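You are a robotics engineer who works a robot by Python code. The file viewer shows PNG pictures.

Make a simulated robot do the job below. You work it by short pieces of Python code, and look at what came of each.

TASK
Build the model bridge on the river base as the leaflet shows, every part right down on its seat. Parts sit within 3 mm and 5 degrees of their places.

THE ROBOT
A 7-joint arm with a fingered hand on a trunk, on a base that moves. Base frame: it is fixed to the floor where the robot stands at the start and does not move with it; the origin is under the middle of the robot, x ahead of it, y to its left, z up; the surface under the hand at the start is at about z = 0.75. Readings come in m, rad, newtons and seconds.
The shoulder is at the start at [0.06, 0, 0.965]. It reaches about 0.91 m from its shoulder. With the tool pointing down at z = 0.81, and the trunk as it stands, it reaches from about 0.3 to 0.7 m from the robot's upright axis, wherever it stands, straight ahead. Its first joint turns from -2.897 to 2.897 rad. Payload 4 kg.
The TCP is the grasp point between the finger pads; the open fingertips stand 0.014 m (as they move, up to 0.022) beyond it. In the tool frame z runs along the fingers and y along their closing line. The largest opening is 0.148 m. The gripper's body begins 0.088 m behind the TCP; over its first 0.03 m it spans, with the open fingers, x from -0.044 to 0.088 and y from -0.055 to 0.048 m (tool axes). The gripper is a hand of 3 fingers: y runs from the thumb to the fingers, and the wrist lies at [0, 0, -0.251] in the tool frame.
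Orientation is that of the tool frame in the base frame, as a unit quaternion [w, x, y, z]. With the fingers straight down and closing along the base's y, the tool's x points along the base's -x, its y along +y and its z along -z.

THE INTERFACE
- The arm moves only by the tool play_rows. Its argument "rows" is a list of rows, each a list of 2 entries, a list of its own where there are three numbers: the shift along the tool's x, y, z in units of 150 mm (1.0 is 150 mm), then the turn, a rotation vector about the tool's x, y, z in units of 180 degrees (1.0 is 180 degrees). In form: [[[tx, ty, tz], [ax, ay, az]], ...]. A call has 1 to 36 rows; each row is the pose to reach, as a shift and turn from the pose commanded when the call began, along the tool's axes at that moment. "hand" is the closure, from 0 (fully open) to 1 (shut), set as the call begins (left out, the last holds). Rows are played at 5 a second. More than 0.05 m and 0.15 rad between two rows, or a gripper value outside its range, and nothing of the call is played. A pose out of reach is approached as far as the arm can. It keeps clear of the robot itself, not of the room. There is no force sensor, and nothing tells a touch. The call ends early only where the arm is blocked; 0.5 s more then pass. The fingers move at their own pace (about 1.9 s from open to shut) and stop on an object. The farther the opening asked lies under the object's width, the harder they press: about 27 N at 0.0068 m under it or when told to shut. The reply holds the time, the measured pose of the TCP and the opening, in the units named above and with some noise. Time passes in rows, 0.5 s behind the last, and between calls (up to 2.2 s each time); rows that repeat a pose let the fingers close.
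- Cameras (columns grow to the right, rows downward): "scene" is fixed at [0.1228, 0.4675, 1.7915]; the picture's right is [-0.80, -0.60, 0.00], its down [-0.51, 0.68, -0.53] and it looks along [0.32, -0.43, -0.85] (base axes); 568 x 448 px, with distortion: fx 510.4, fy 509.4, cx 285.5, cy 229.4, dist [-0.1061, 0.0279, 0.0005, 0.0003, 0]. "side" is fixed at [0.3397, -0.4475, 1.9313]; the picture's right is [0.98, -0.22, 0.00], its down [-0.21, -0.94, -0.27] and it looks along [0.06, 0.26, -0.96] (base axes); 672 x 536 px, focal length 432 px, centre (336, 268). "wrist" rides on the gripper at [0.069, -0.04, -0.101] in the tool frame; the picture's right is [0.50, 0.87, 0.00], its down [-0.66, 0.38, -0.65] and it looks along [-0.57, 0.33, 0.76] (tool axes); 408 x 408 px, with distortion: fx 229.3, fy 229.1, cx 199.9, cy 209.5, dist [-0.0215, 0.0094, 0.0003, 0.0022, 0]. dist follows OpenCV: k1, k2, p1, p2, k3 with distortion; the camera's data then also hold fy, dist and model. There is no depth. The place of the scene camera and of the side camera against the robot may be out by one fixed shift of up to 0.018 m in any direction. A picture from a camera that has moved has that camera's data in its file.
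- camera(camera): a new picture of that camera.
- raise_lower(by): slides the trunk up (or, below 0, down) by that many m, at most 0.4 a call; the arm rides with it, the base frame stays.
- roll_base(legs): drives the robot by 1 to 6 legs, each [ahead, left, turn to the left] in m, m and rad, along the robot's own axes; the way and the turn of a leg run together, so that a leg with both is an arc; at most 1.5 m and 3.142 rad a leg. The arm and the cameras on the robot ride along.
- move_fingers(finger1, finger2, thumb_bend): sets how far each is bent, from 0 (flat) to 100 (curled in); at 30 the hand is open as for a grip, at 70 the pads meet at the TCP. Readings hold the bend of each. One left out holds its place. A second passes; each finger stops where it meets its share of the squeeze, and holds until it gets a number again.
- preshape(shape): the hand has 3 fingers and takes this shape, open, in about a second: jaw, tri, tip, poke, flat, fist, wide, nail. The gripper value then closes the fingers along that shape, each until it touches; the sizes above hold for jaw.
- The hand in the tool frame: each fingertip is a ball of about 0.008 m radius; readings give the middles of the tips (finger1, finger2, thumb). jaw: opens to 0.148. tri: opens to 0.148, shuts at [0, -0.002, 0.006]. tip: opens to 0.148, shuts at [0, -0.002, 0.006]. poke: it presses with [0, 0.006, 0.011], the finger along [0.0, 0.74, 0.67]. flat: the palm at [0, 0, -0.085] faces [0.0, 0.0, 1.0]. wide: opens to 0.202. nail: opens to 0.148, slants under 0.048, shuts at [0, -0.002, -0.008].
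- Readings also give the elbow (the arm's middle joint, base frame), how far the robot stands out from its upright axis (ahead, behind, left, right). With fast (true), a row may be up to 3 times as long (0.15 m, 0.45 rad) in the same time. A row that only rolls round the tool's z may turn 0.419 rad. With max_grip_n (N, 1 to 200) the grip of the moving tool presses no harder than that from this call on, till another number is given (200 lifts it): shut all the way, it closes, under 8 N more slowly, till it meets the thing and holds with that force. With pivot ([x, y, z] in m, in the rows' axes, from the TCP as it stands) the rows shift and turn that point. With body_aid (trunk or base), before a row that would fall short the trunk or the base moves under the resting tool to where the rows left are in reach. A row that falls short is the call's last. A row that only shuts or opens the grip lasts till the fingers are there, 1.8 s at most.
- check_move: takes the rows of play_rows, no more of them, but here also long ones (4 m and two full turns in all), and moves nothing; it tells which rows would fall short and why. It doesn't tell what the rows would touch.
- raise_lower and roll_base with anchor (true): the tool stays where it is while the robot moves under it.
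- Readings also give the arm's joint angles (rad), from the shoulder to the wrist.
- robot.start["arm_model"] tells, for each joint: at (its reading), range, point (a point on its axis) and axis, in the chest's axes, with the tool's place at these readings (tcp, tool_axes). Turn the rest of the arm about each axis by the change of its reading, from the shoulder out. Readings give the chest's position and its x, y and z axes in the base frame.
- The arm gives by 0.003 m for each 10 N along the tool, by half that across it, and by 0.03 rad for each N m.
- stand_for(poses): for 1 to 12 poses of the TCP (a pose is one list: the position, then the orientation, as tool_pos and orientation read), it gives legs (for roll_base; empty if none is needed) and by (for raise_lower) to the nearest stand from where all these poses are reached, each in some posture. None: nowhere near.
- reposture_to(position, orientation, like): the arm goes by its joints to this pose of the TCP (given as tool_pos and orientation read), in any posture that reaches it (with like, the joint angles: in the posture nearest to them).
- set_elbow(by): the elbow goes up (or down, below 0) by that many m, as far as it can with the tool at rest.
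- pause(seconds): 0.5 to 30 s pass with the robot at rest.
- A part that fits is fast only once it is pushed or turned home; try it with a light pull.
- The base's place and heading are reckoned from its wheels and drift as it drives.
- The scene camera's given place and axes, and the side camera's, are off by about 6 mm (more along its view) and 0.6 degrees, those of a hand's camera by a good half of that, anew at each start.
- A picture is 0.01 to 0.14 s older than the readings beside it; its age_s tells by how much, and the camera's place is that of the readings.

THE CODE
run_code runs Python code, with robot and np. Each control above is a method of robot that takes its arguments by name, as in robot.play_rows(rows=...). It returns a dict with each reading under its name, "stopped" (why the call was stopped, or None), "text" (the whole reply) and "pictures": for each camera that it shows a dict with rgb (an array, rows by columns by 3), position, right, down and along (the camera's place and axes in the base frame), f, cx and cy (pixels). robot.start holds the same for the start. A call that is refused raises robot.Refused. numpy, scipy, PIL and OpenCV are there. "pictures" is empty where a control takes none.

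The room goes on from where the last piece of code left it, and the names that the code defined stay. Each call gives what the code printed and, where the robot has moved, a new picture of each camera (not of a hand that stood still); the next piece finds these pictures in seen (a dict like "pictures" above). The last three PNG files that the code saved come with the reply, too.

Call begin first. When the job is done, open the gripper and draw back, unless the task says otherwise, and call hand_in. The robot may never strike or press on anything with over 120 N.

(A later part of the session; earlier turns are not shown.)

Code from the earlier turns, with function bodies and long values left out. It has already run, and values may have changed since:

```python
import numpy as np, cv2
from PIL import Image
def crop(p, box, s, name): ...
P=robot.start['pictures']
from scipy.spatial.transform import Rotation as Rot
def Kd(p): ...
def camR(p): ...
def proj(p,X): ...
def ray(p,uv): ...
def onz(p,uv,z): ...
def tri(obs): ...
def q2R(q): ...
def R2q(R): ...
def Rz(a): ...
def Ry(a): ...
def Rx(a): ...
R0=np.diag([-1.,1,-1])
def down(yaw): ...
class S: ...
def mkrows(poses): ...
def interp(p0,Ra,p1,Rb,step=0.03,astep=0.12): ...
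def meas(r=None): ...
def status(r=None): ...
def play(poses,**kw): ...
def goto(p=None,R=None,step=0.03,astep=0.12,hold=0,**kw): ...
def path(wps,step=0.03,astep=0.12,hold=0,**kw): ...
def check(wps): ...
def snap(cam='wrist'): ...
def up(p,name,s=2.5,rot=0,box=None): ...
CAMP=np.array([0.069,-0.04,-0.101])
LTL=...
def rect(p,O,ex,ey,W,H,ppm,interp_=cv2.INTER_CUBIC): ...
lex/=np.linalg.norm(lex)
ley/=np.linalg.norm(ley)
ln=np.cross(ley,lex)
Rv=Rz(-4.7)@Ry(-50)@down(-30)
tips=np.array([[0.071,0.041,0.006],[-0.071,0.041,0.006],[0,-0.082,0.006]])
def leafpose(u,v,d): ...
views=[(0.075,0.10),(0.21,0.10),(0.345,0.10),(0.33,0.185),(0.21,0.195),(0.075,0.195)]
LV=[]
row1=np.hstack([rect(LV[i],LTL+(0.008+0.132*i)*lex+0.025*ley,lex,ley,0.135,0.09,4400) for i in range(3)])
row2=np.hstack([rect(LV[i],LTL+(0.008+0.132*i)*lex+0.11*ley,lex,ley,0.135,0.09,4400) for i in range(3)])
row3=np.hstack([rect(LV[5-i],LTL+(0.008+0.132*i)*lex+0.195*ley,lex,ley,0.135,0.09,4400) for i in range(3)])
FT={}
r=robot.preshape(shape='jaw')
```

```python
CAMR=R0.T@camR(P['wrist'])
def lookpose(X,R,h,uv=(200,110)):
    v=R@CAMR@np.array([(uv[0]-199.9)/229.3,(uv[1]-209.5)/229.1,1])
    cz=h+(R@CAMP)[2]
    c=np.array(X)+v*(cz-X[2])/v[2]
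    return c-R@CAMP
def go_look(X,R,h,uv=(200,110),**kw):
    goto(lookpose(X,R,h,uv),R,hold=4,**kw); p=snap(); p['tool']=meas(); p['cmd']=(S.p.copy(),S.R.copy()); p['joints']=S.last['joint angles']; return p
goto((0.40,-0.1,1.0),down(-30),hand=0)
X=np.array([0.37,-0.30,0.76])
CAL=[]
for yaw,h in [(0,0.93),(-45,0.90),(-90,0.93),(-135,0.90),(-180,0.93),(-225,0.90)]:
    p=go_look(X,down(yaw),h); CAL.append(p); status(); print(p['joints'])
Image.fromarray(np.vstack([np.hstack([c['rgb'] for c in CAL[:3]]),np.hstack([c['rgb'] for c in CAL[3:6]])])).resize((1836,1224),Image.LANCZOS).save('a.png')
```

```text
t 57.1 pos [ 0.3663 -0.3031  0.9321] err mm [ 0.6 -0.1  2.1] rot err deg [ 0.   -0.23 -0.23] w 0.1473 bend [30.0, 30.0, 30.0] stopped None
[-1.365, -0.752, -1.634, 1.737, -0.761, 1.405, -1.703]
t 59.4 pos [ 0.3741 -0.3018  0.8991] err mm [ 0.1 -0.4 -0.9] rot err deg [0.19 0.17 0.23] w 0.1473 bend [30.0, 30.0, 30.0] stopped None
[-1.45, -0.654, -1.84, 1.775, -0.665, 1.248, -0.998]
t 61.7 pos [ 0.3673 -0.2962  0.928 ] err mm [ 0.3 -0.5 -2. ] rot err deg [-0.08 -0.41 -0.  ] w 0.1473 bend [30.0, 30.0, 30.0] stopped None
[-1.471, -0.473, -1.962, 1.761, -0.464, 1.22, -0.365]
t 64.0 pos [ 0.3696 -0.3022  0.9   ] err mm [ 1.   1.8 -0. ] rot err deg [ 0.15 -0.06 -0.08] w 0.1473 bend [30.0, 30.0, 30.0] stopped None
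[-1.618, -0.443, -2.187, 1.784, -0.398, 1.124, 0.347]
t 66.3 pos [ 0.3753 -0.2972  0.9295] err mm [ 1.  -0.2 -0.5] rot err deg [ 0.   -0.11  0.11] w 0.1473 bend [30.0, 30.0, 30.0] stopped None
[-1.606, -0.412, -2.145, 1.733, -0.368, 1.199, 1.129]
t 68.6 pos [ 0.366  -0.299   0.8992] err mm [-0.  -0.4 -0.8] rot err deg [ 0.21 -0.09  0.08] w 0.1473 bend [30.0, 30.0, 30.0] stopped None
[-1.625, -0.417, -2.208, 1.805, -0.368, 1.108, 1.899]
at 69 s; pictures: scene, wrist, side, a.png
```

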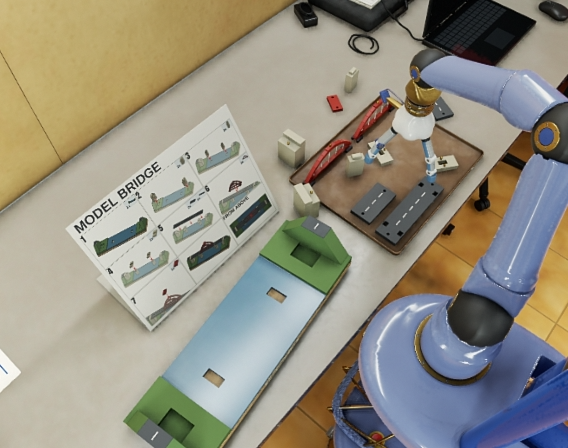

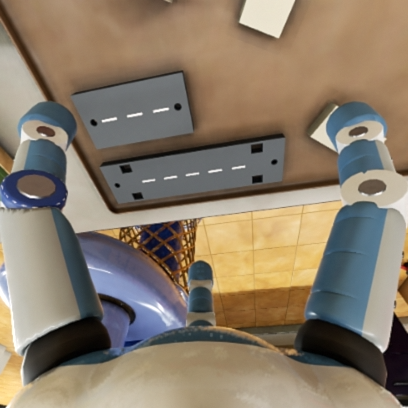

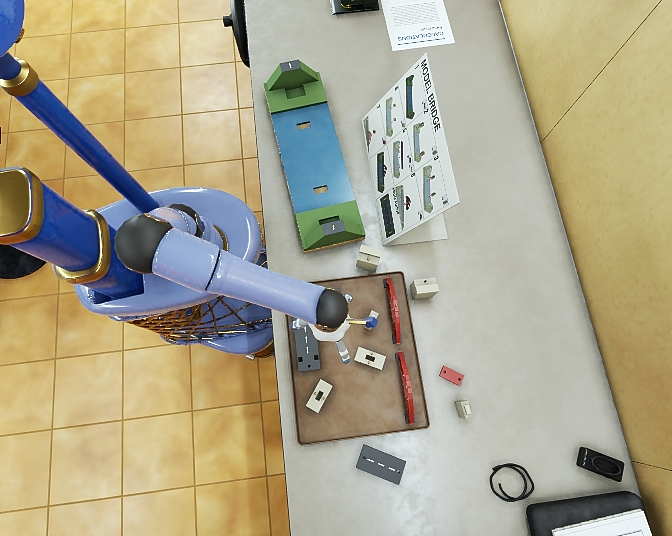

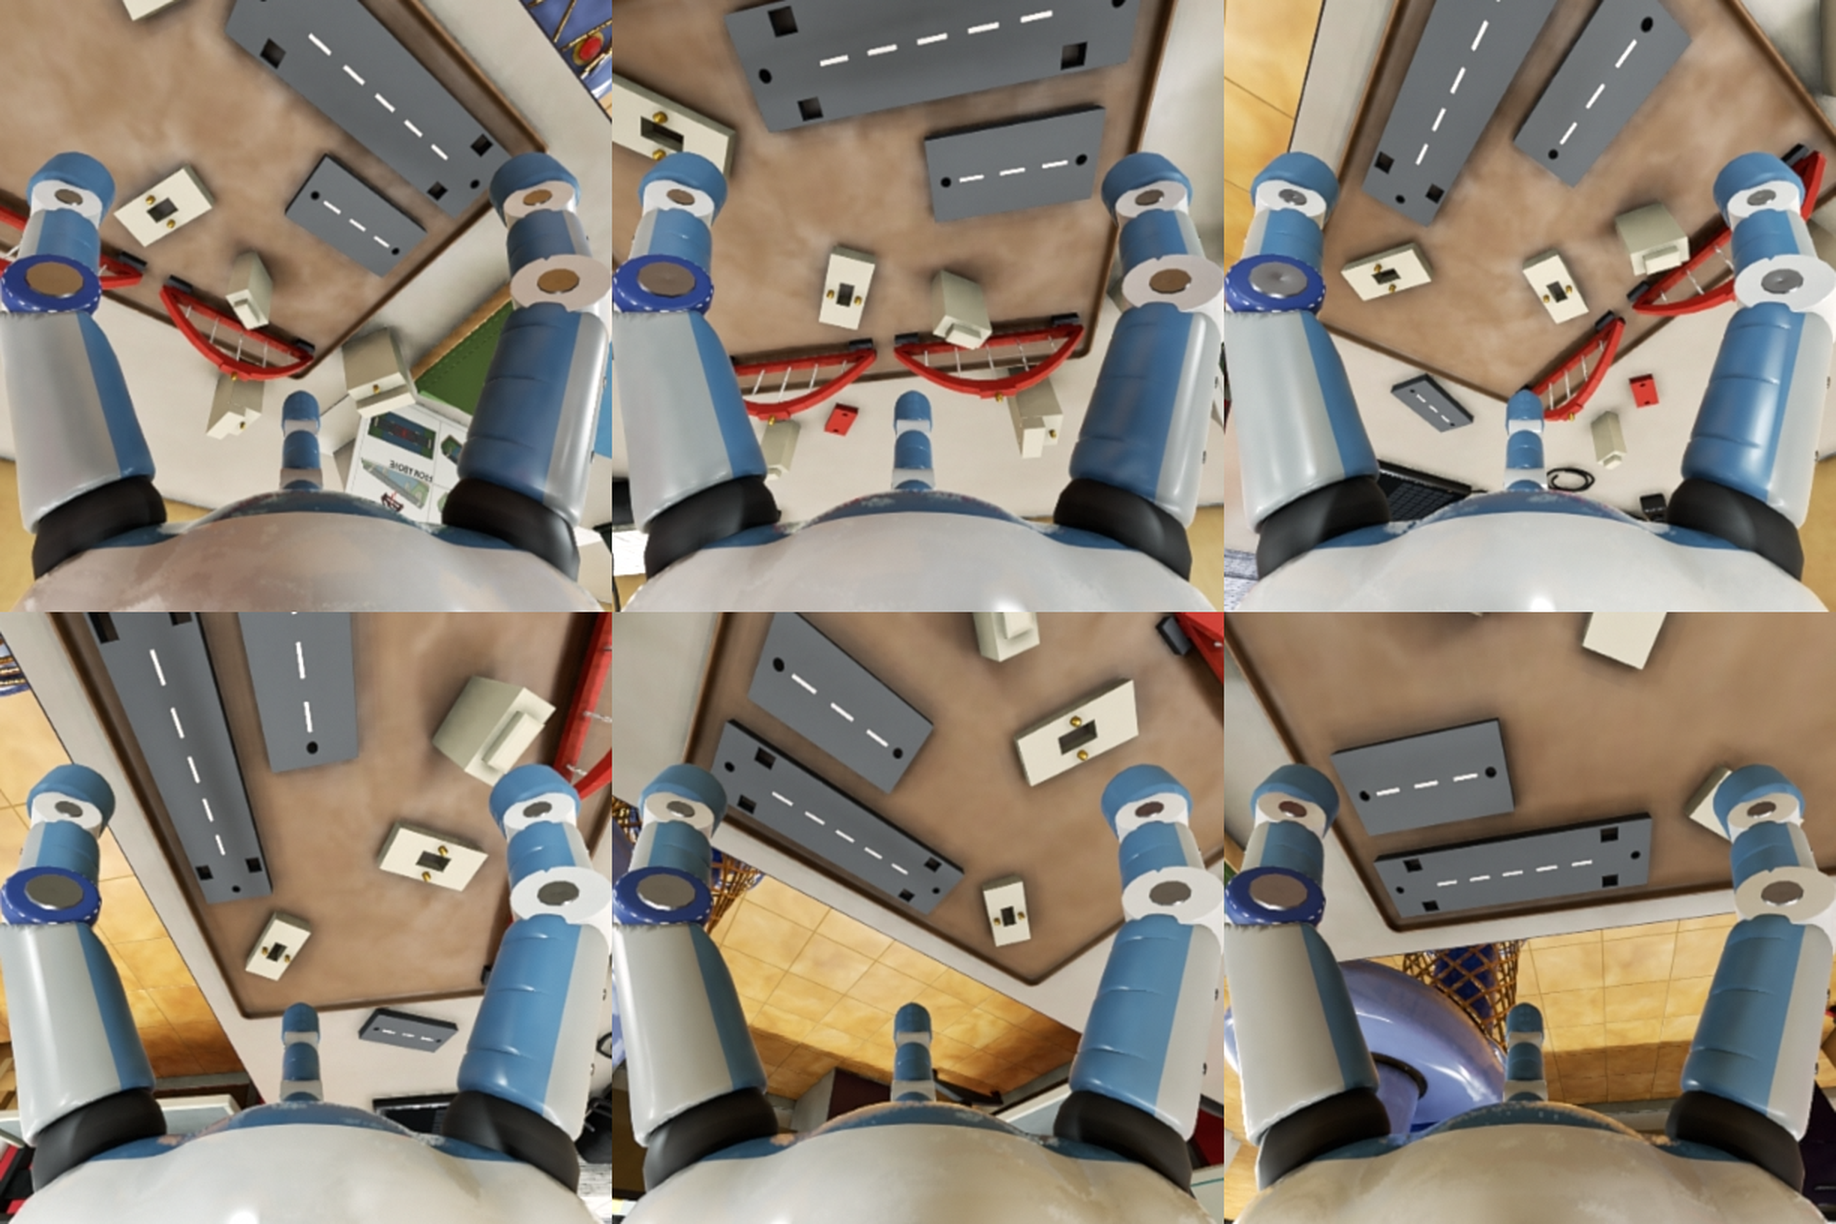

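```python
X=np.array([0.34,-0.275,0.76])
seq=[(-225,0.95,(0,0)),(-200,0.90,(0,15)),(-160,0.92,(15,0)),(-130,0.96,(-15,0)),(-100,0.90,(0,-15)),(-70,0.97,(0,0)),(-45,0.92,(15,-10)),(-20,0.90,(-15,-10)),(10,0.94,(0,-20)),(-40,0.90,(0,0))]
for yaw,h,(ax,ay) in seq:
    p=go_look(X,Rx(ax)@Ry(ay)@down(yaw),h,uv=(200,125)); CAL.append(p); status(); print(p['joints'], p['position']-(p['tool'][0]+p['tool'][1]@CAMP))
def sheet(ps,name,n=4,s=1.1):
    ims=[c['rgb'] if isinstance(c,dict) else c for c in ps]
    while len(ims)%n: ims.append(np.zeros_like(ims[0]))
    im=Image.fromarray(np.vstack([np.hstack(ims[i:i+n]) for i in range(0,len(ims),n)]))
    im.resize((int(im.width*s),int(im.height*s)),Image.LANCZOS).save(name)
sheet(CAL[6:],'a.png')
```

```text
t 69.9 pos [ 0.3677 -0.2827  0.9471] err mm [-1.2 -0.4 -2.9] rot err deg [ 0.27 -0.24  0.08] w 0.1473 bend [30.0, 30.0, 30.0] stopped None
[-1.587, -0.335, -2.145, 1.754, -0.295, 1.216, 1.876] [-0.0013  0.0003 -0.0021]
t 71.8 pos [ 0.3926 -0.2721  0.8985] err mm [ 0.6  0.  -1.5] rot err deg [-0.04  0.06 -0.1 ] w 0.1473 bend [30.0, 30.0, 30.0] stopped None
[-1.883, -0.618, -2.189, 1.597, -0.581, 1.463, 1.737] [-0.0014 -0.0008  0.0007]
t 74.1 pos [ 0.3513 -0.3027  0.9193] err mm [-0.7 -0.3 -0.7] rot err deg [ 0.09 -0.22 -0.29] w 0.1473 bend [30.0, 30.0, 30.0] stopped None
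[-1.417, -0.714, -1.885, 1.618, -0.447, 1.426, 0.812] [-0.0003 -0.0009  0.0008]
t 76.4 pos [ 0.3459 -0.179   0.9582] err mm [-0.6  1.3 -1.8] rot err deg [ 0.03 -0.27 -0.09] w 0.1473 bend [30.0, 30.0, 30.0] stopped None
[-0.949, -0.332, -1.117, 2.121, -0.602, 1.194, 0.782] [-0.0001 -0.0008 -0.0009]
t 78.5 pos [ 0.2993 -0.2654  0.8985] err mm [ 1.9 -2.8 -1.5] rot err deg [-0.   -0.17 -0.15] w 0.1473 bend [30.0, 30.0, 30.0] stopped None
[-0.84, -0.892, -1.297, 2.21, -0.852, 1.101, 0.099] [ 0.0003  0.0001 -0.0013]
t 80.4 pos [ 0.3101 -0.2509  0.9711] err mm [-0.9  0.5  1.1] rot err deg [ 0.06 -0.32 -0.3 ] w 0.1473 bend [30.0, 30.0, 30.0] stopped None
[-1.112, -0.819, -1.257, 1.925, -0.766, 1.541, -0.335] [ 0.0012 -0.0003 -0.0008]
t 82.3 pos [ 0.2882 -0.3116  0.9178] err mm [-0.7  0.7 -2.2] rot err deg [-0.   -0.25  0.01] w 0.1473 bend [30.0, 30.0, 30.0] stopped None
[-1.049, -1.183, -1.316, 1.827, -0.841, 1.569, -0.93] [ 0.0004 -0.0015  0.0016]
t 84.6 pos [ 0.3007 -0.2392  0.8987] err mm [ 0.4  1.3 -1.3] rot err deg [ 0.   -0.03  0.05] w 0.1473 bend [30.0, 30.0, 30.0] stopped None
[-1.011, -1.011, -1.127, 2.372, -1.19, 1.361, -0.869] [ 0.     -0.0011  0.0009]
t 86.5 pos [ 0.244  -0.2968  0.9386] err mm [-3.2  0.4 -1.4] rot err deg [-0.02  0.34  0.02] w 0.1473 bend [30.0, 30.0, 30.0] stopped None
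[-0.744, -1.237, -1.068, 2.152, -0.972, 1.429, -1.847] [ 0.0003 -0.0005  0.    ]
t 89.0 pos [ 0.3291 -0.273   0.9019] err mm [-0.   0.5  1.9] rot err deg [-0.03  0.25 -0.13] w 0.1473 bend [30.0, 30.0, 30.0] stopped None
[-1.215, -0.794, -1.51, 1.963, -0.822, 1.346, -0.899] [ 0.0008  0.0009 -0.0007]
at 89 s; pictures: scene, wrist, side, a.png
```

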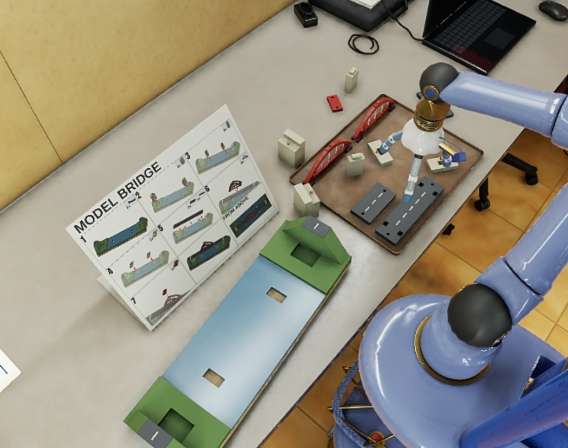

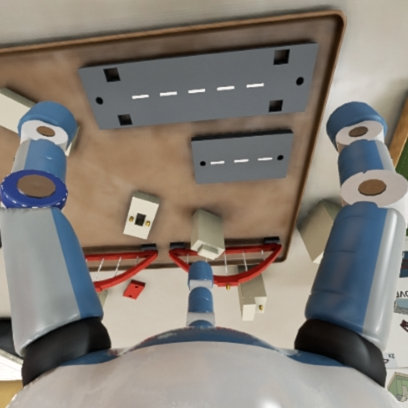

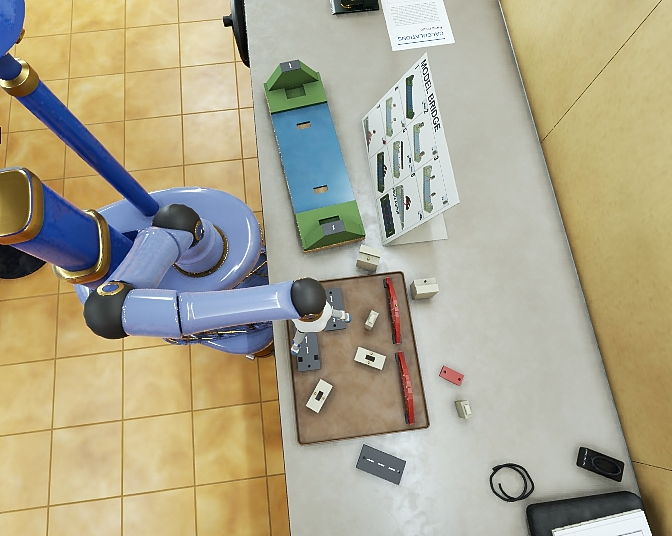

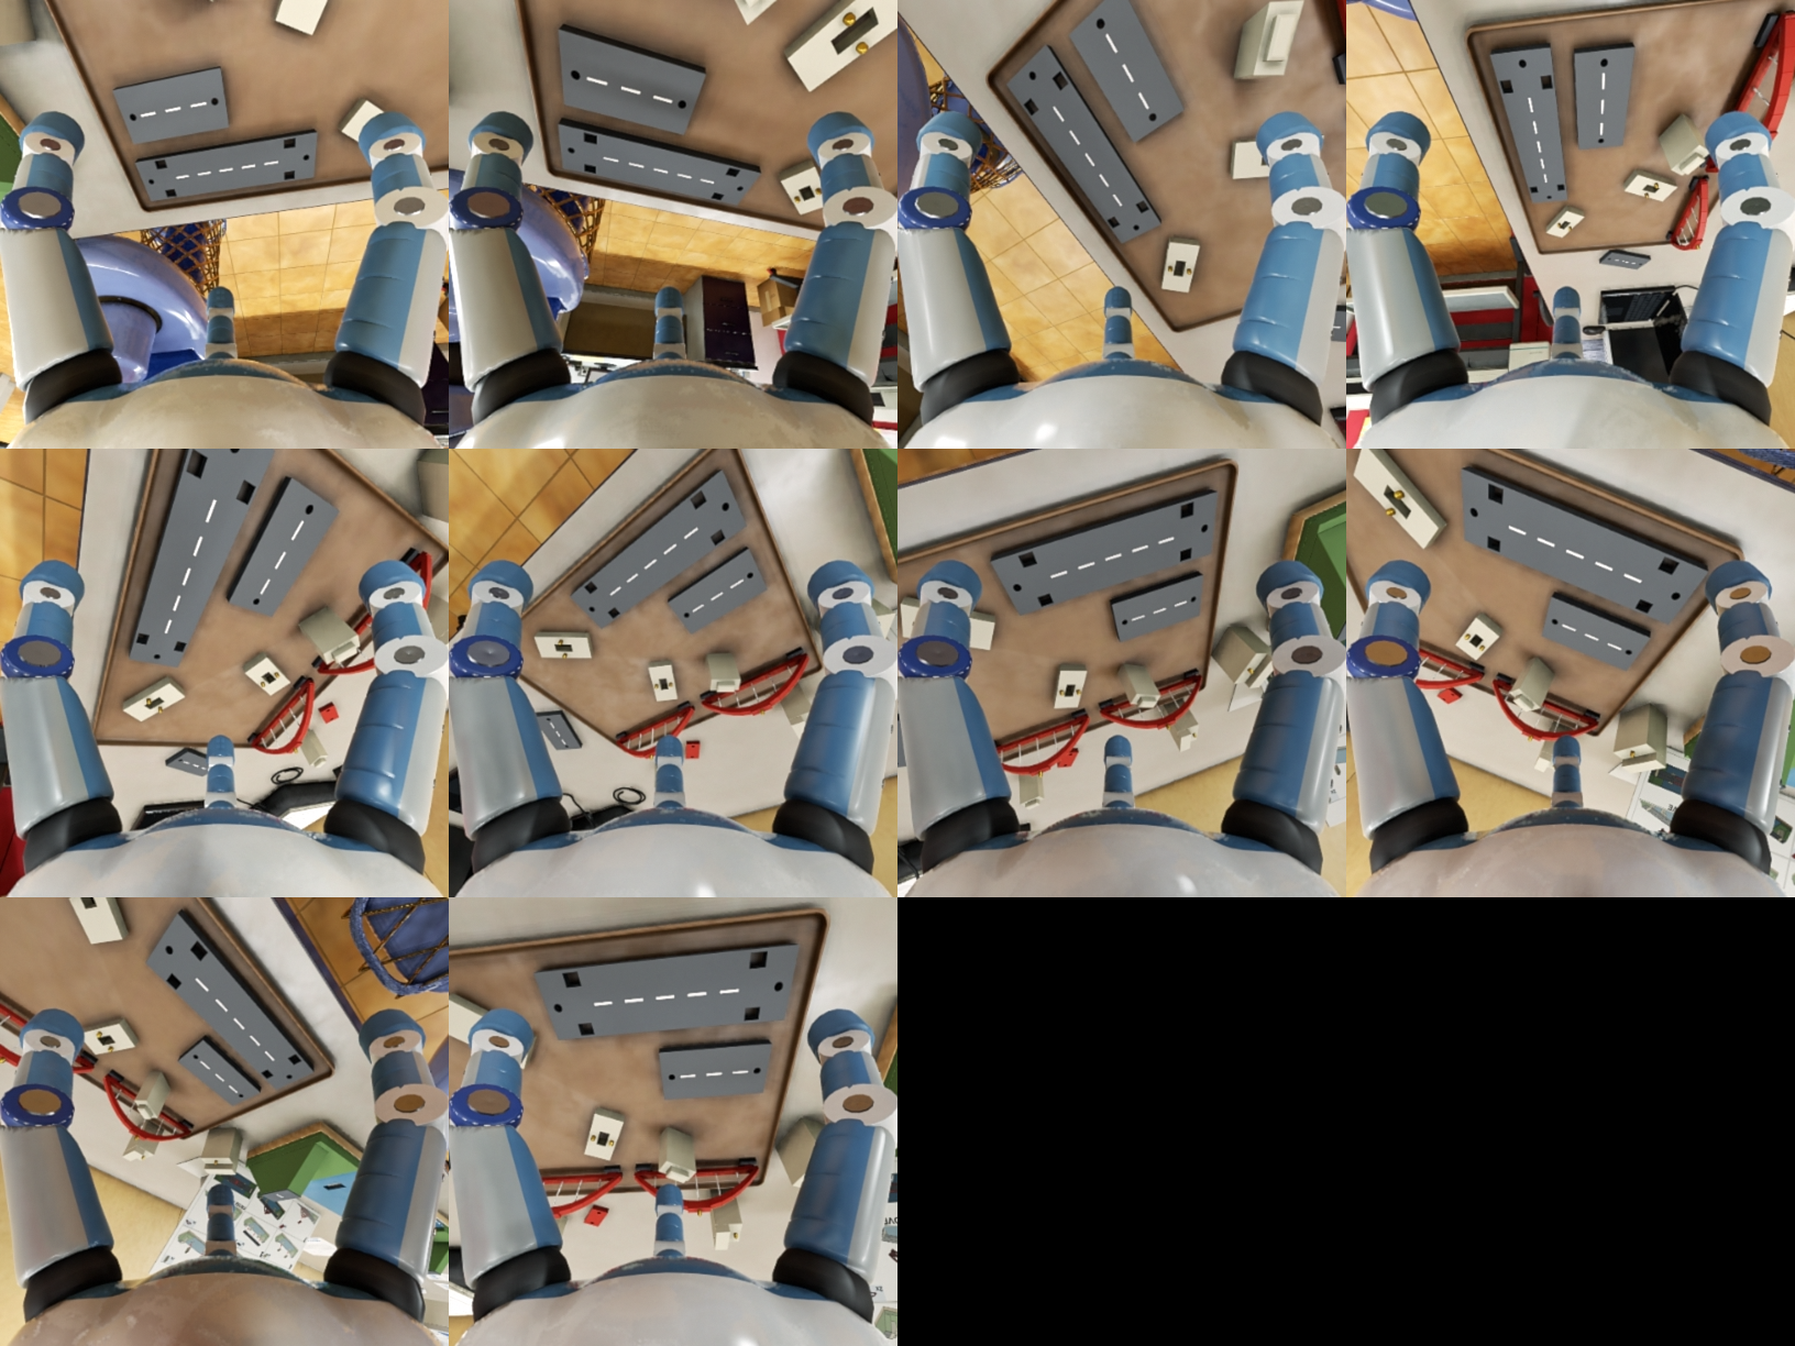

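```python
from scipy.optimize import least_squares
from scipy import ndimage as ndi
def top(p,cx,cy,z,W,H,ppm=4000,yaw=0):
    # picture: right = -Y, down = -X (as seen from the robot), rotated by yaw
    ex=Rz(yaw)@np.array([0,-1.,0]); ey=Rz(yaw)@np.array([-1.,0,0])
    O=np.array([cx,cy,z])-ex*W/2-ey*H/2
    im=rect(p,O,ex,ey,W,H,ppm)
    f=lambda u,v: O+ex*(u+0.5)/ppm+ey*(v+0.5)/ppm
    return im,f
ims=[top(c,0.335,-0.28,0.766,0.26,0.18,1700)[0] for c in CAL]
sheet(ims,'a.png',4,1)
```

```text
at 89 s; pictures: a.png
```

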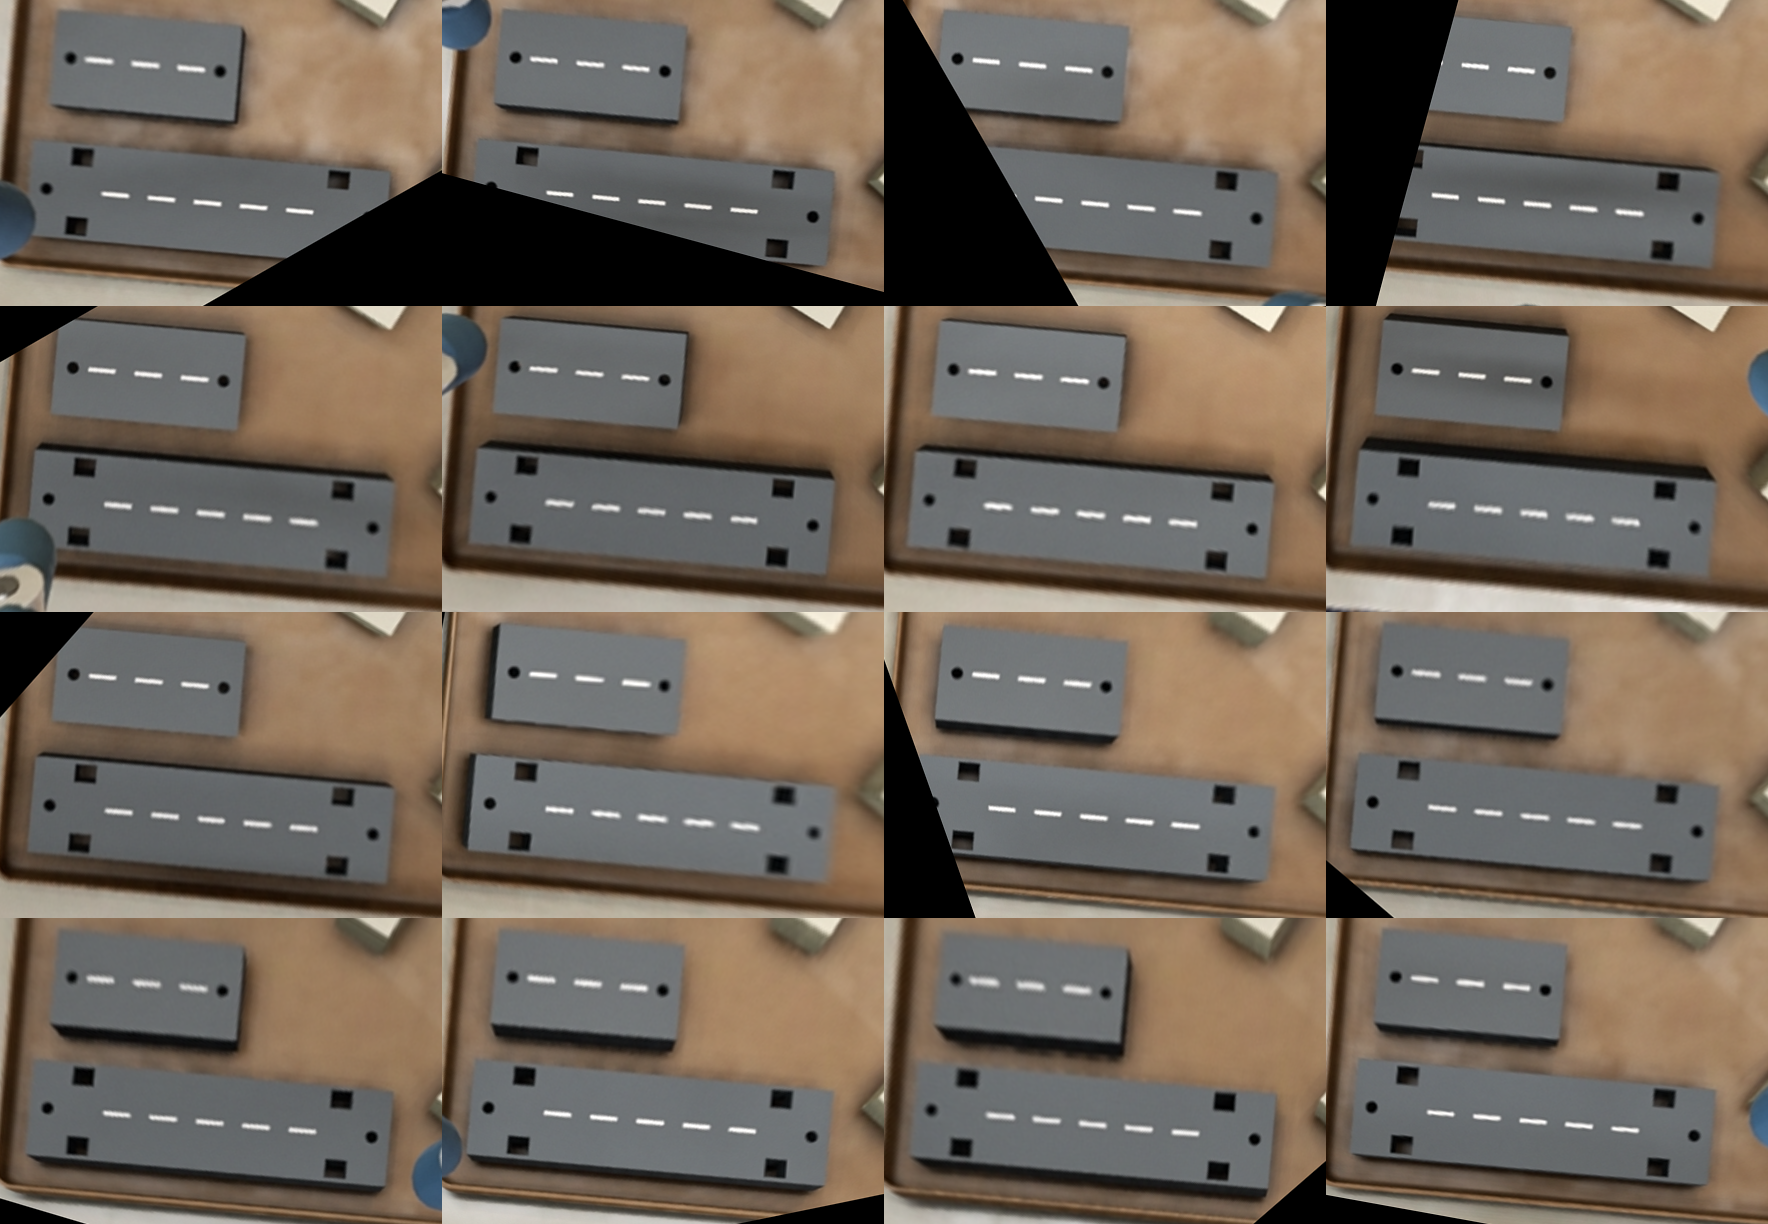

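```python
_,f0=top(CAL[0],0.335,-0.28,0.766,0.26,0.18,1700)
F=[('h',71,60),('h',221,73),('d',100,63),('d',146,67),('d',192,71),('h',47,191),('h',370,219),('d',116,197),('d',162,201),('d',208,205),('d',254,209),('d',300,213),('s',83,159),('s',339,182),('s',77,228),('s',334,250)]
FX=np.array([f0(u,v) for _,u,v in F])
def blob(p,X,kind,ppm=5000):
    W={'h':0.016,'d':0.026,'s':0.022}[kind]; H={'h':0.016,'d':0.014,'s':0.02}[kind]
    X=np.array(X,float)
    for it in range(3):
        cs=proj(p,[X+[a*H/2,b*W/2,0] for a in(-1,1) for b in(-1,1)])
        if cs.min()<1 or cs.max()>406: return None
        im,f=top(p,X[0],X[1],X[2],W,H,ppm,yaw=-5)
        im=im.astype(float)
        g=im[...,2] if kind=='s' else im.mean(2)
        border=np.r_[g[0],g[-1],g[:,0],g[:,-1]]; bg=np.median(border)
        if kind=='d': s=g-bg
        else: s=bg-g
        mx=np.percentile(s,99.5) if kind!='s' else np.percentile(s,85)
        if mx<25: return None
        wgt=np.clip((s/mx-0.25)/0.5,0,1)
        lab,n=ndi.label(wgt>0); 
        if n==0: return None
        cy,cx=np.array(g.shape)/2
        best=max(range(1,n+1),key=lambda k:(wgt*(lab==k)*np.exp(-((np.indices(g.shape)[0]-cy)**2+(np.indices(g.shape)[1]-cx)**2)/(2*(0.005*ppm)**2))).sum())
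        wgt=wgt*(lab==best)
        v,u=ndi.center_of_mass(wgt); X=f(u,v)
    if (wgt[0].max()+wgt[-1].max()+wgt[:,0].max()+wgt[:,-1].max())>0: return None
    return proj(p,X)[0]
OBS=[]
for i,c in enumerate(CAL):
    for j,(k,_,_) in enumerate(F):
        uv=blob(c,FX[j],k)
        if uv is not None: OBS.append((i,j,uv))
print(len(OBS))
def mkcam(p,pos,R):
    q=dict(p); q['position']=np.array(pos); q['right'],q['down'],q['along']=R[:,0],R[:,1],R[:,2]; return q
CAMP0=np.array([0.069,-0.04,-0.101])
def srcpose(c,src):
    if src=='pic': return np.array(c['position']),camR(c)
    p,R=c[src]; return p+R@CAMP0,R@CAMR
def ba(src,free=False,sp=0.001,sr=0.003):
    n=len(CAL)
    def res(x):
        t=x[:3]; dR=Rot.from_rotvec(x[3:6]).as_matrix(); X=x[6:6+3*len(F)].reshape(-1,3); d=x[6+3*len(F):].reshape(-1,6)
        cams=[]
        for i,c in enumerate(CAL):
            p,R=srcpose(c,src); p=p+R@t; R=R@dR
            if free: p=p+d[i,:3]; R=Rot.from_rotvec(d[i,3:]).as_matrix()@R
            cams.append(proj(mkcam(c,p,R),X))
        r=np.concatenate([(cams[i][j]-uv)/0.15 for i,j,uv in OBS])
        if free: r=np.r_[r,(d[:,:3]/sp).ravel(),(d[:,3:]/sr).ravel()]
        return r
    x0=np.r_[np.zeros(6),FX.ravel(),np.zeros(6*n if free else 0)]
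    s=least_squares(res,x0,loss='soft_l1',x_scale=0.001)
    r=s.fun[:2*len(OBS)]*0.15
    print(src,free,'rms px',np.sqrt((r**2).mean()).round(3),'t mm',(s.x[:3]*1000).round(2),'rot deg',np.degrees(s.x[3:6]).round(3),'z',s.x[6:6+3*len(F)].reshape(-1,3)[:,2].mean().round(4))
    if free:
        d=s.x[6+3*len(F):].reshape(-1,6); print(' pose dev rms mm',(d[:,:3].std(0)*1000).round(2),'deg',np.degrees(d[:,3:].std(0)).round(3))
    return s
for src in ['pic','cmd','tool']:
    s=ba(src); s=ba(src,True)
```

```text
232
pic False rms px 0.401 t mm [-0.44  0.27 -6.01] rot deg [-0.108  0.083 -0.006] z 0.7652
pic True rms px 0.065 t mm [-1.09  0.71 -7.11] rot deg [-0.107  0.222 -0.051] z 0.7652
 pose dev rms mm [0.39 0.29 0.45] deg [0.042 0.046 0.049]
cmd False rms px 0.79 t mm [-1.21  4.9  -9.27] rot deg [ 0.362  0.379 -0.331] z 0.768
cmd True rms px 0.066 t mm [-0.54  2.15 -7.83] rot deg [-0.087  0.125 -0.038] z 0.7681
 pose dev rms mm [0.76 0.6  1.29] deg [0.071 0.089 0.13 ]
tool False rms px 0.478 t mm [-1.19  3.29 -9.84] rot deg [ 0.106  0.261 -0.198] z 0.7655
tool True rms px 0.065 t mm [-0.61  1.64 -8.48] rot deg [-0.094  0.055  0.024] z 0.7652
 pose dev rms mm [0.38 0.44 0.53] deg [0.04  0.055 0.066]
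at 89 s; pictures: none, as the robot has not moved
```

```python
def rd():
    r=robot.pause(seconds=0.5); S.last=r; return r
def camtool(p):
    R=camR(p)@CAMR.T; return p['position']-R@CAMP1,R
CAMP1=np.array([0.0693,-0.04,-0.101])
TEST=[]
for dp in [(0,0,0),(0.03,0,0.0),(-0.03,0,0),(0,0,0.03),(0,0,-0.03)]:
    goto(S.p+np.array(dp)); print('move',dp,((meas()[0]-S.p)*1000).round(1))
    for k in range(5):
        rd(); p=snap(); p['tool']=meas(); p['cmd']=(S.p.copy(),S.R.copy()); p['joints']=S.last['joint angles']; TEST.append(p)
        print('   ',S.last['clock'],((meas()[0]-S.p)*1000).round(1),((camtool(p)[0]-S.p)*1000).round(1),S.last['joint angles'],S.last['chest position'])
```

```text
move (0, 0, 0) [-0.   0.5  1.9]
    89.8 [-0.   0.5  1.9] [1.  0.8 1.2] [-1.215, -0.794, -1.508, 1.963, -0.822, 1.346, -0.899] [-0.0003, 0.0007, 0.9637]
    90.3 [-0.   0.5  1.9] [1.  0.8 1.2] [-1.215, -0.794, -1.508, 1.963, -0.822, 1.346, -0.899] [-0.0003, 0.0007, 0.9637]
    90.8 [-0.   0.5  1.9] [1.  0.8 1.2] [-1.215, -0.794, -1.508, 1.963, -0.822, 1.346, -0.899] [-0.0003, 0.0007, 0.9637]
    91.3 [-0.   0.5  1.9] [1.  0.8 1.2] [-1.215, -0.794, -1.508, 1.963, -0.822, 1.346, -0.899] [-0.0003, 0.0007, 0.9637]
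    91.9 [-0.   0.5  1.9] [1.  0.8 1.2] [-1.215, -0.794, -1.508, 1.963, -0.822, 1.346, -0.899] [-0.0003, 0.0007, 0.9637]
move (0.03, 0, 0.0) [-1.3 -0.9  2.2]
    93.0 [ 0.2 -1.9  1.6] [ 0.3 -0.8  2.1] [-1.332, -0.801, -1.573, 1.885, -0.827, 1.351, -0.883] [-0.0003, 0.0007, 0.9637]
    93.5 [ 0.1 -1.9  1.6] [ 0.3 -0.8  2.1] [-1.332, -0.801, -1.573, 1.885, -0.827, 1.351, -0.883] [-0.0003, 0.0007, 0.9637]
    94.0 [ 0.1 -1.9  1.6] [ 0.3 -0.8  2.2] [-1.332, -0.801, -1.573, 1.885, -0.827, 1.351, -0.883] [-0.0003, 0.0006, 0.9637]
    94.5 [ 0.1 -1.9  1.6] [ 0.2 -0.8  2.2] [-1.332, -0.801, -1.573, 1.885, -0.827, 1.351, -0.883] [-0.0003, 0.0006, 0.9637]
    95.0 [ 0.1 -1.9  1.6] [ 0.3 -0.8  2.2] [-1.332, -0.801, -1.573, 1.885, -0.827, 1.351, -0.883] [-0.0003, 0.0007, 0.9637]
move (-0.03, 0, 0) [ 0.3 -0.2  0.7]
    96.2 [ 0.3 -0.1  0.8] [-0.6  0.1  0.4] [-1.206, -0.791, -1.51, 1.969, -0.817, 1.333, -0.908] [-0.0003, 0.0007, 0.9637]
    96.7 [ 0.3 -0.1  0.8] [-0.6  0.   0.4] [-1.206, -0.791, -1.51, 1.969, -0.817, 1.333, -0.908] [-0.0003, 0.0007, 0.9637]
    97.2 [ 0.3 -0.1  0.8] [-0.6  0.   0.4] [-1.206, -0.791, -1.51, 1.969, -0.817, 1.333, -0.908] [-0.0003, 0.0007, 0.9637]
    97.7 [ 0.3 -0.1  0.8] [-0.6  0.   0.4] [-1.206, -0.791, -1.51, 1.969, -0.817, 1.333, -0.908] [-0.0003, 0.0007, 0.9637]
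    98.2 [ 0.3 -0.1  0.8] [-0.6  0.   0.4] [-1.206, -0.791, -1.51, 1.969, -0.817, 1.333, -0.908] [-0.0003, 0.0007, 0.9637]
move (0, 0, 0.03) [ 2.5  1.2 -0.7]
    99.4 [ 2.5  1.  -0.8] [ 2.5  0.6 -1.5] [-1.199, -0.777, -1.456, 1.915, -0.784, 1.403, -0.922] [-0.0003, 0.0006, 0.9642]
    99.9 [ 2.4  1.  -0.8] [ 2.5  0.6 -1.5] [-1.199, -0.777, -1.456, 1.915, -0.784, 1.403, -0.922] [-0.0003, 0.0007, 0.9642]
    100.4 [ 2.4  1.  -0.8] [ 2.5  0.6 -1.6] [-1.199, -0.777, -1.456, 1.915, -0.784, 1.403, -0.922] [-0.0003, 0.0007, 0.9642]
    100.9 [ 2.4  1.  -0.8] [ 2.5  0.6 -1.6] [-1.199, -0.777, -1.456, 1.915, -0.784, 1.403, -0.922] [-0.0003, 0.0007, 0.9642]
    101.4 [ 2.4  1.  -0.8] [ 2.5  0.6 -1.6] [-1.199, -0.777, -1.456, 1.915, -0.784, 1.403, -0.922] [-0.0003, 0.0007, 0.9642]
move (0, 0, -0.03) [-0.5 -0.7 -3.6]
    102.6 [-0.5 -1.  -3.3] [-0.2 -1.9 -2.8] [-1.21, -0.803, -1.515, 1.974, -0.831, 1.332, -0.901] [-0.0003, 0.0007, 0.9642]
    103.1 [-0.5 -1.  -3.3] [-0.2 -1.9 -2.7] [-1.21, -0.803, -1.515, 1.974, -0.831, 1.332, -0.901] [-0.0003, 0.0007, 0.9642]
    103.6 [-0.5 -1.  -3.3] [-0.2 -2.  -2.7] [-1.21, -0.803, -1.515, 1.972, -0.831, 1.332, -0.901] [-0.0003, 0.0007, 0.9642]
    104.1 [-0.5 -1.  -3.3] [-0.2 -2.  -2.7] [-1.21, -0.803, -1.515, 1.972, -0.831, 1.332, -0.901] [-0.0003, 0.0007, 0.9642]
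    104.6 [-0.5 -1.  -3.3] [-0.2 -2.  -2.7] [-1.21, -0.803, -1.515, 1.972, -0.831, 1.332, -0.901] [-0.0003, 0.0007, 0.9642]
at 105 s; pictures: scene, wrist, side
```

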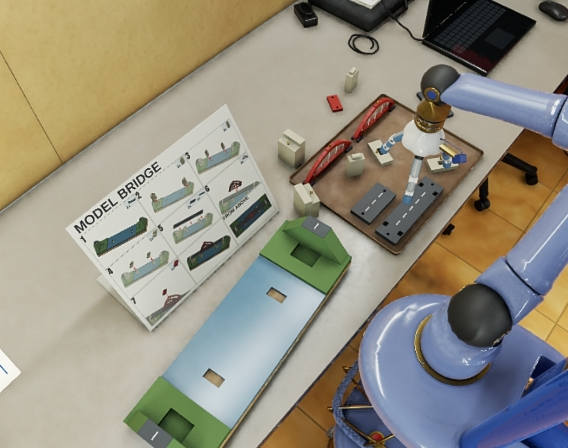

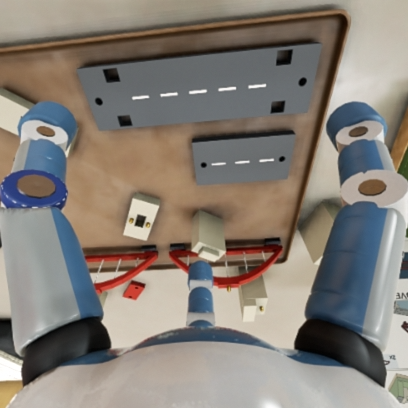

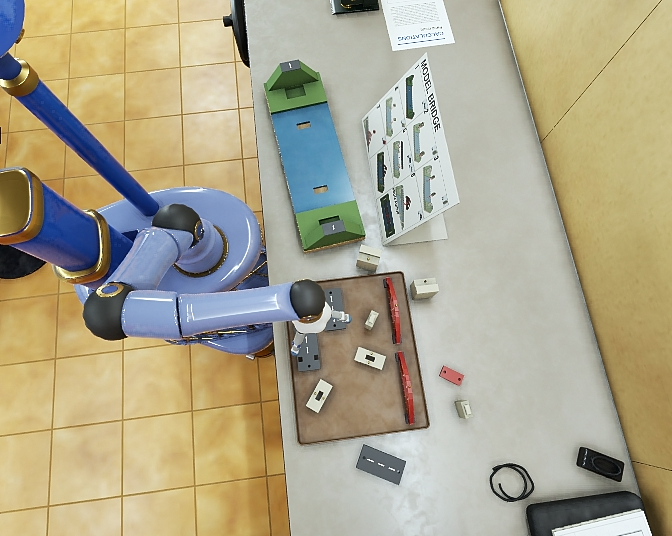

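```python
s=ba('pic',True,sp=0.0004,sr=0.0008)
HT=s.x[:3].copy(); HR=Rot.from_rotvec(s.x[3:6]).as_matrix(); FXc=s.x[6:6+3*len(F)].reshape(-1,3).copy()
print(FXc)
def corr(p):
    R=camR(p); return mkcam(p,p['position']+R@HT,R@HR)
def pnp(p):
    c=corr(p); ob=[(j,blob(c,FXc[j],F[j][0])) for j in range(len(F))]; ob=[(j,uv) for j,uv in ob if uv is not None]
    J=[j for j,_ in ob]; UV=np.array([uv for _,uv in ob]); R=camR(c)
    tp,tR=camtool(p)
    def res(x):
        dR=Rot.from_rotvec(x[3:]).as_matrix()
        return np.r_[((proj(mkcam(c,tp+x[:3]+dR@(c['position']-tp),dR@R),FXc[J])-UV)/0.07).ravel(),x[3:]/0.002]
    x=least_squares(res,np.zeros(6),x_scale=0.001).x
    return tp+x[:3],Rot.from_rotvec(x[3:]).as_matrix()@tR
def rep(tag):
    p=snap(); t,R=pnp(p)
    print(tag,'true',((t-S.p)*1000).round(1),np.degrees(Rot.from_matrix(R@S.R.T).as_rotvec()).round(2),'read',((meas()[0]-S.p)*1000).round(1),'cam',((camtool(p)[0]-S.p)*1000).round(1),'chest z',S.last['chest position'][2])
rep('now')
goto(hold=5); rep('hold')
for dp in [(0,0,.001)]*4+[(0,0,-.001)]*4+[(.001,0,0)]*3+[(0,.001,0)]*3:
    goto(S.p+np.array(dp),hold=2); rep(str(dp))
for dp in [(0,0,.03),(0,0,-.03),(.02,0,0),(-.02,0,0),(0,0,.03),(0,0,-.03)]:
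    goto(S.p+np.array(dp),step=0.003,hold=2); rep('slow'+str(dp))
```

```text
pic True rms px 0.068 t mm [-1.15  0.48 -6.66] rot deg [-0.108  0.237 -0.059] z 0.7651
 pose dev rms mm [0.34 0.36 0.45] deg [0.018 0.015 0.033]
[[ 0.3901 -0.1896  0.765 ]
 [ 0.3822 -0.28    0.7649]
 [ 0.3886 -0.207   0.7652]
 [ 0.3862 -0.2349  0.7652]
 [ 0.3837 -0.2627  0.7652]
 [ 0.3112 -0.1753  0.765 ]
 [ 0.2943 -0.37    0.765 ]
 [ 0.3076 -0.217   0.7652]
 [ 0.3052 -0.2449  0.7651]
 [ 0.3028 -0.2727  0.7652]
 [ 0.3004 -0.3005  0.7653]
 [ 0.2979 -0.3283  0.7652]
 [ 0.3304 -0.1969  0.7651]
 [ 0.3169 -0.352   0.7651]
 [ 0.2887 -0.1932  0.765 ]
 [ 0.2752 -0.3483  0.7651]]
now true [-0.1 -1.5 -3.1] [-0.01 -0.16 -0.11] read [-0.5 -1.  -3.3] cam [-0.2 -2.  -2.7] chest z 0.9642
hold true [-0.2 -1.5 -3.1] [-0.01 -0.17 -0.11] read [-0.5 -1.  -3.3] cam [-0.2 -2.  -2.7] chest z 0.9642
(0, 0, 0.001) true [-0.  -1.3 -2. ] [-0.1  -0.13 -0.15] read [ 0.5 -2.3 -1.8] cam [ 0.3 -2.  -1.8] chest z 0.9642
(0, 0, 0.001) true [-0.1 -1.3 -2.1] [-0.11 -0.14 -0.15] read [-1.3 -0.6 -1.3] cam [ 1.1 -0.7 -1.8] chest z 0.9642
(0, 0, 0.001) true [ 0.  -1.5 -1.9] [-0.07 -0.12 -0.13] read [-0.6 -0.6 -1.6] cam [-1.3 -1.3 -1.8] chest z 0.9642
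(0, 0, 0.001) true [-0.1 -1.6 -1.1] [-0.08 -0.18 -0.12] read [-0.8 -1.7 -1.1] cam [-0.2 -2.7 -1.3] chest z 0.9642
(0, 0, -0.001) true [ 0.8 -1.  -0.4] [-0.09 -0.11 -0.13] read [ 0.5 -0.9  0.5] cam [ 0.8 -0.7 -0.7] chest z 0.9642
(0, 0, -0.001) true [ 0.1 -0.1 -0.6] [-0.11 -0.13 -0.13] read [0.4 0.1 1. ] cam [-0.8 -0.  -1.2] chest z 0.9642
(0, 0, -0.001) true [ 0.  -0.2 -0.8] [-0.06 -0.17 -0.13] read [ 0.8 -0.1 -0.6] cam [ 0.4 -0.2 -1.2] chest z 0.9642
(0, 0, -0.001) true [ 0.1 -0.2 -0. ] [-0.1  -0.16 -0.16] read [ 0.8 -0.1  0.2] cam [ 0.4 -0.3 -0.4] chest z 0.9642
(0.001, 0, 0) true [-0.3 -1.2 -0.2] [-0.04 -0.13 -0.12] read [-0.1 -2.2  0.6] cam [ 0.3 -1.5 -0.3] chest z 0.9642
(0.001, 0, 0) true [-0.5 -0.6 -0.4] [-0.09 -0.12 -0.14] read [-0.4  0.3 -0.8] cam [-0.4 -0.7 -1.6] chest z 0.9642
(0.001, 0, 0) true [-0.1 -0.9 -0.9] [-0.12 -0.15 -0.15] read [-0.8  0.6 -0.2] cam [-1.  -0.7 -0.9] chest z 0.9642
(0, 0.001, 0) true [ 0.8 -1.3 -1.1] [-0.14 -0.1  -0.14] read [ 0.7 -0.5  0.3] cam [ 0.8 -2.  -1.3] chest z 0.9642
(0, 0.001, 0) true [ 0.9 -1.  -1.3] [-0.11 -0.12 -0.12] read [ 0.8 -0.8 -0.4] cam [-0.2 -1.7 -1.2] chest z 0.9642
(0, 0.001, 0) true [-0.2 -0.8 -1.6] [-0.12 -0.21 -0.11] read [ 0.7 -0.7 -1.7] cam [ 0.1 -1.4 -1. ] chest z 0.9642
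slow(0, 0, 0.03) true [ 0.7 -1.5 -0.8] [ 0.04 -0.16 -0.08] read [ 0.3 -1.2 -0.1] cam [ 1.5 -2.  -0.8] chest z 0.9642
slow(0, 0, -0.03) true [ 0.3 -1.  -0.8] [-0.11 -0.17 -0.12] read [-0.4 -0.8  0.2] cam [ 0.9 -1.7 -1. ] chest z 0.9642
slow(0.02, 0, 0) true [ 0.8 -0.7 -1.6] [-0.11 -0.19 -0.14] read [-0.3 -0.2 -2. ] cam [ 0.5 -1.5 -2. ] chest z 0.9642
slow(-0.02, 0, 0) true [ 0.5 -0.7 -0.6] [-0.11 -0.21 -0.11] read [ 0.9 -0.1 -0.2] cam [0.9 0.8 0.5] chest z 0.9642
slow(0, 0, 0.03) true [ 0.8 -0.8 -1.4] [-0.08 -0.17 -0.12] read [ 0.8 -0.4 -1.3] cam [ 1.3 -2.  -1.8] chest z 0.9642
slow(0, 0, -0.03) true [ 0.2 -0.9 -0.7] [-0.09 -0.19 -0.11] read [-0.   0.3  1. ] cam [-0.1 -1.4 -0.6] chest z 0.9642
at 130 s; pictures: scene, wrist, side
```

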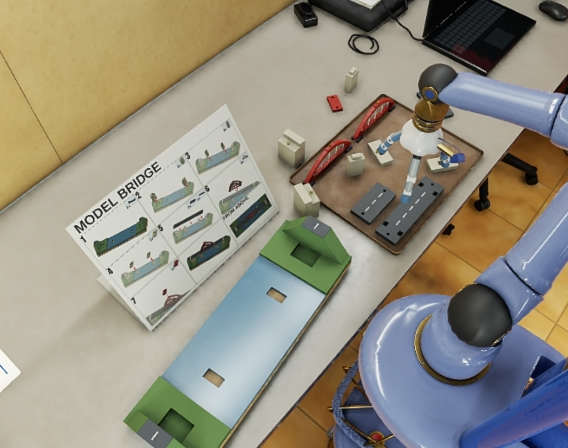

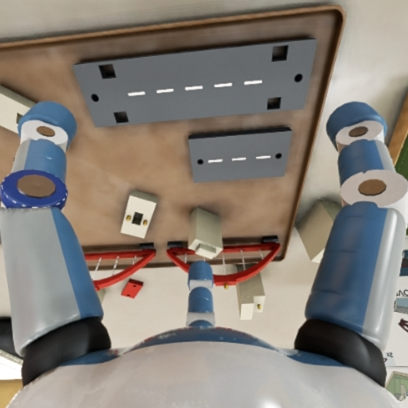

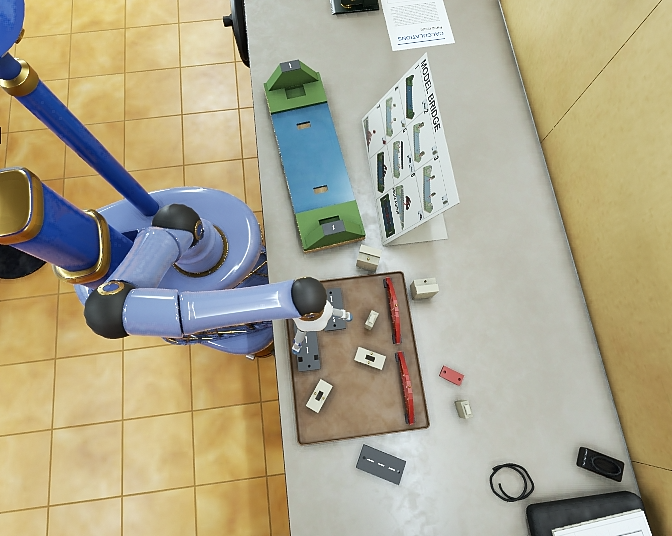

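```python
def go_look(X,R,h,uv=(200,110),**kw):
    goto(lookpose(X,R,h,uv),R,hold=3,**kw); return shot()
def shot():
    p=snap(); p['tool']=meas(); p['cmd']=(S.p.copy(),S.R.copy()); p['joints']=S.last['joint angles']; p['tips']=np.array(S.last['fingertips']); return p
goto((0.38,-0.2,0.96),down(-30))
BV=[]
for (x,y,z),yaw,h in [((0.42,0.0,0.79),-30,0.93),((0.415,0.10,0.78),-30,0.90),((0.41,0.21,0.78),-30,0.97),((0.41,0.33,0.78),-30,0.90),((0.405,0.43,0.79),-30,0.93),
     ((0.405,0.43,0.79),55,0.92),((0.41,0.33,0.78),55,0.90),((0.415,0.12,0.78),40,0.90)]:
    BV.append(go_look((x,y,z),down(yaw),h,uv=(200,130))); print(S.p,S.last['joint angles'],S.last['stopped'])
sheet(BV,'a.png',4,1.1)
```

```text
[ 0.4036 -0.0004  0.93  ] [-1.773, -0.511, -1.44, 2.042, -0.539, 1.227, -0.494] None
[0.4066 0.0997 0.9   ] [-2.187, -0.452, -1.649, 2.053, -0.506, 1.108, -0.276] None
[0.3737 0.2095 0.97  ] [-2.492, -0.367, -1.644, 1.84, -0.379, 1.293, -0.096] None
[0.4016 0.3297 0.9   ] [-2.862, -0.794, -1.616, 1.735, -0.808, 1.421, 0.333] None
[0.3886 0.4296 0.93  ] [-2.861, -0.822, -1.593, 1.735, -0.834, 1.44, 0.353] None
[0.4043 0.4176 0.92  ] [-2.852, -1.091, -1.396, 1.731, -1.07, 1.648, -1.019] None
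[0.4096 0.3216 0.9   ] [-2.532, -1.096, -1.349, 1.941, -1.052, 1.583, -1.134] None
[0.4125 0.112  0.9   ] [-1.899, -1.15, -1.26, 2.086, -1.058, 1.604, -1.344] None
at 145 s; pictures: scene, wrist, side, a.png
```

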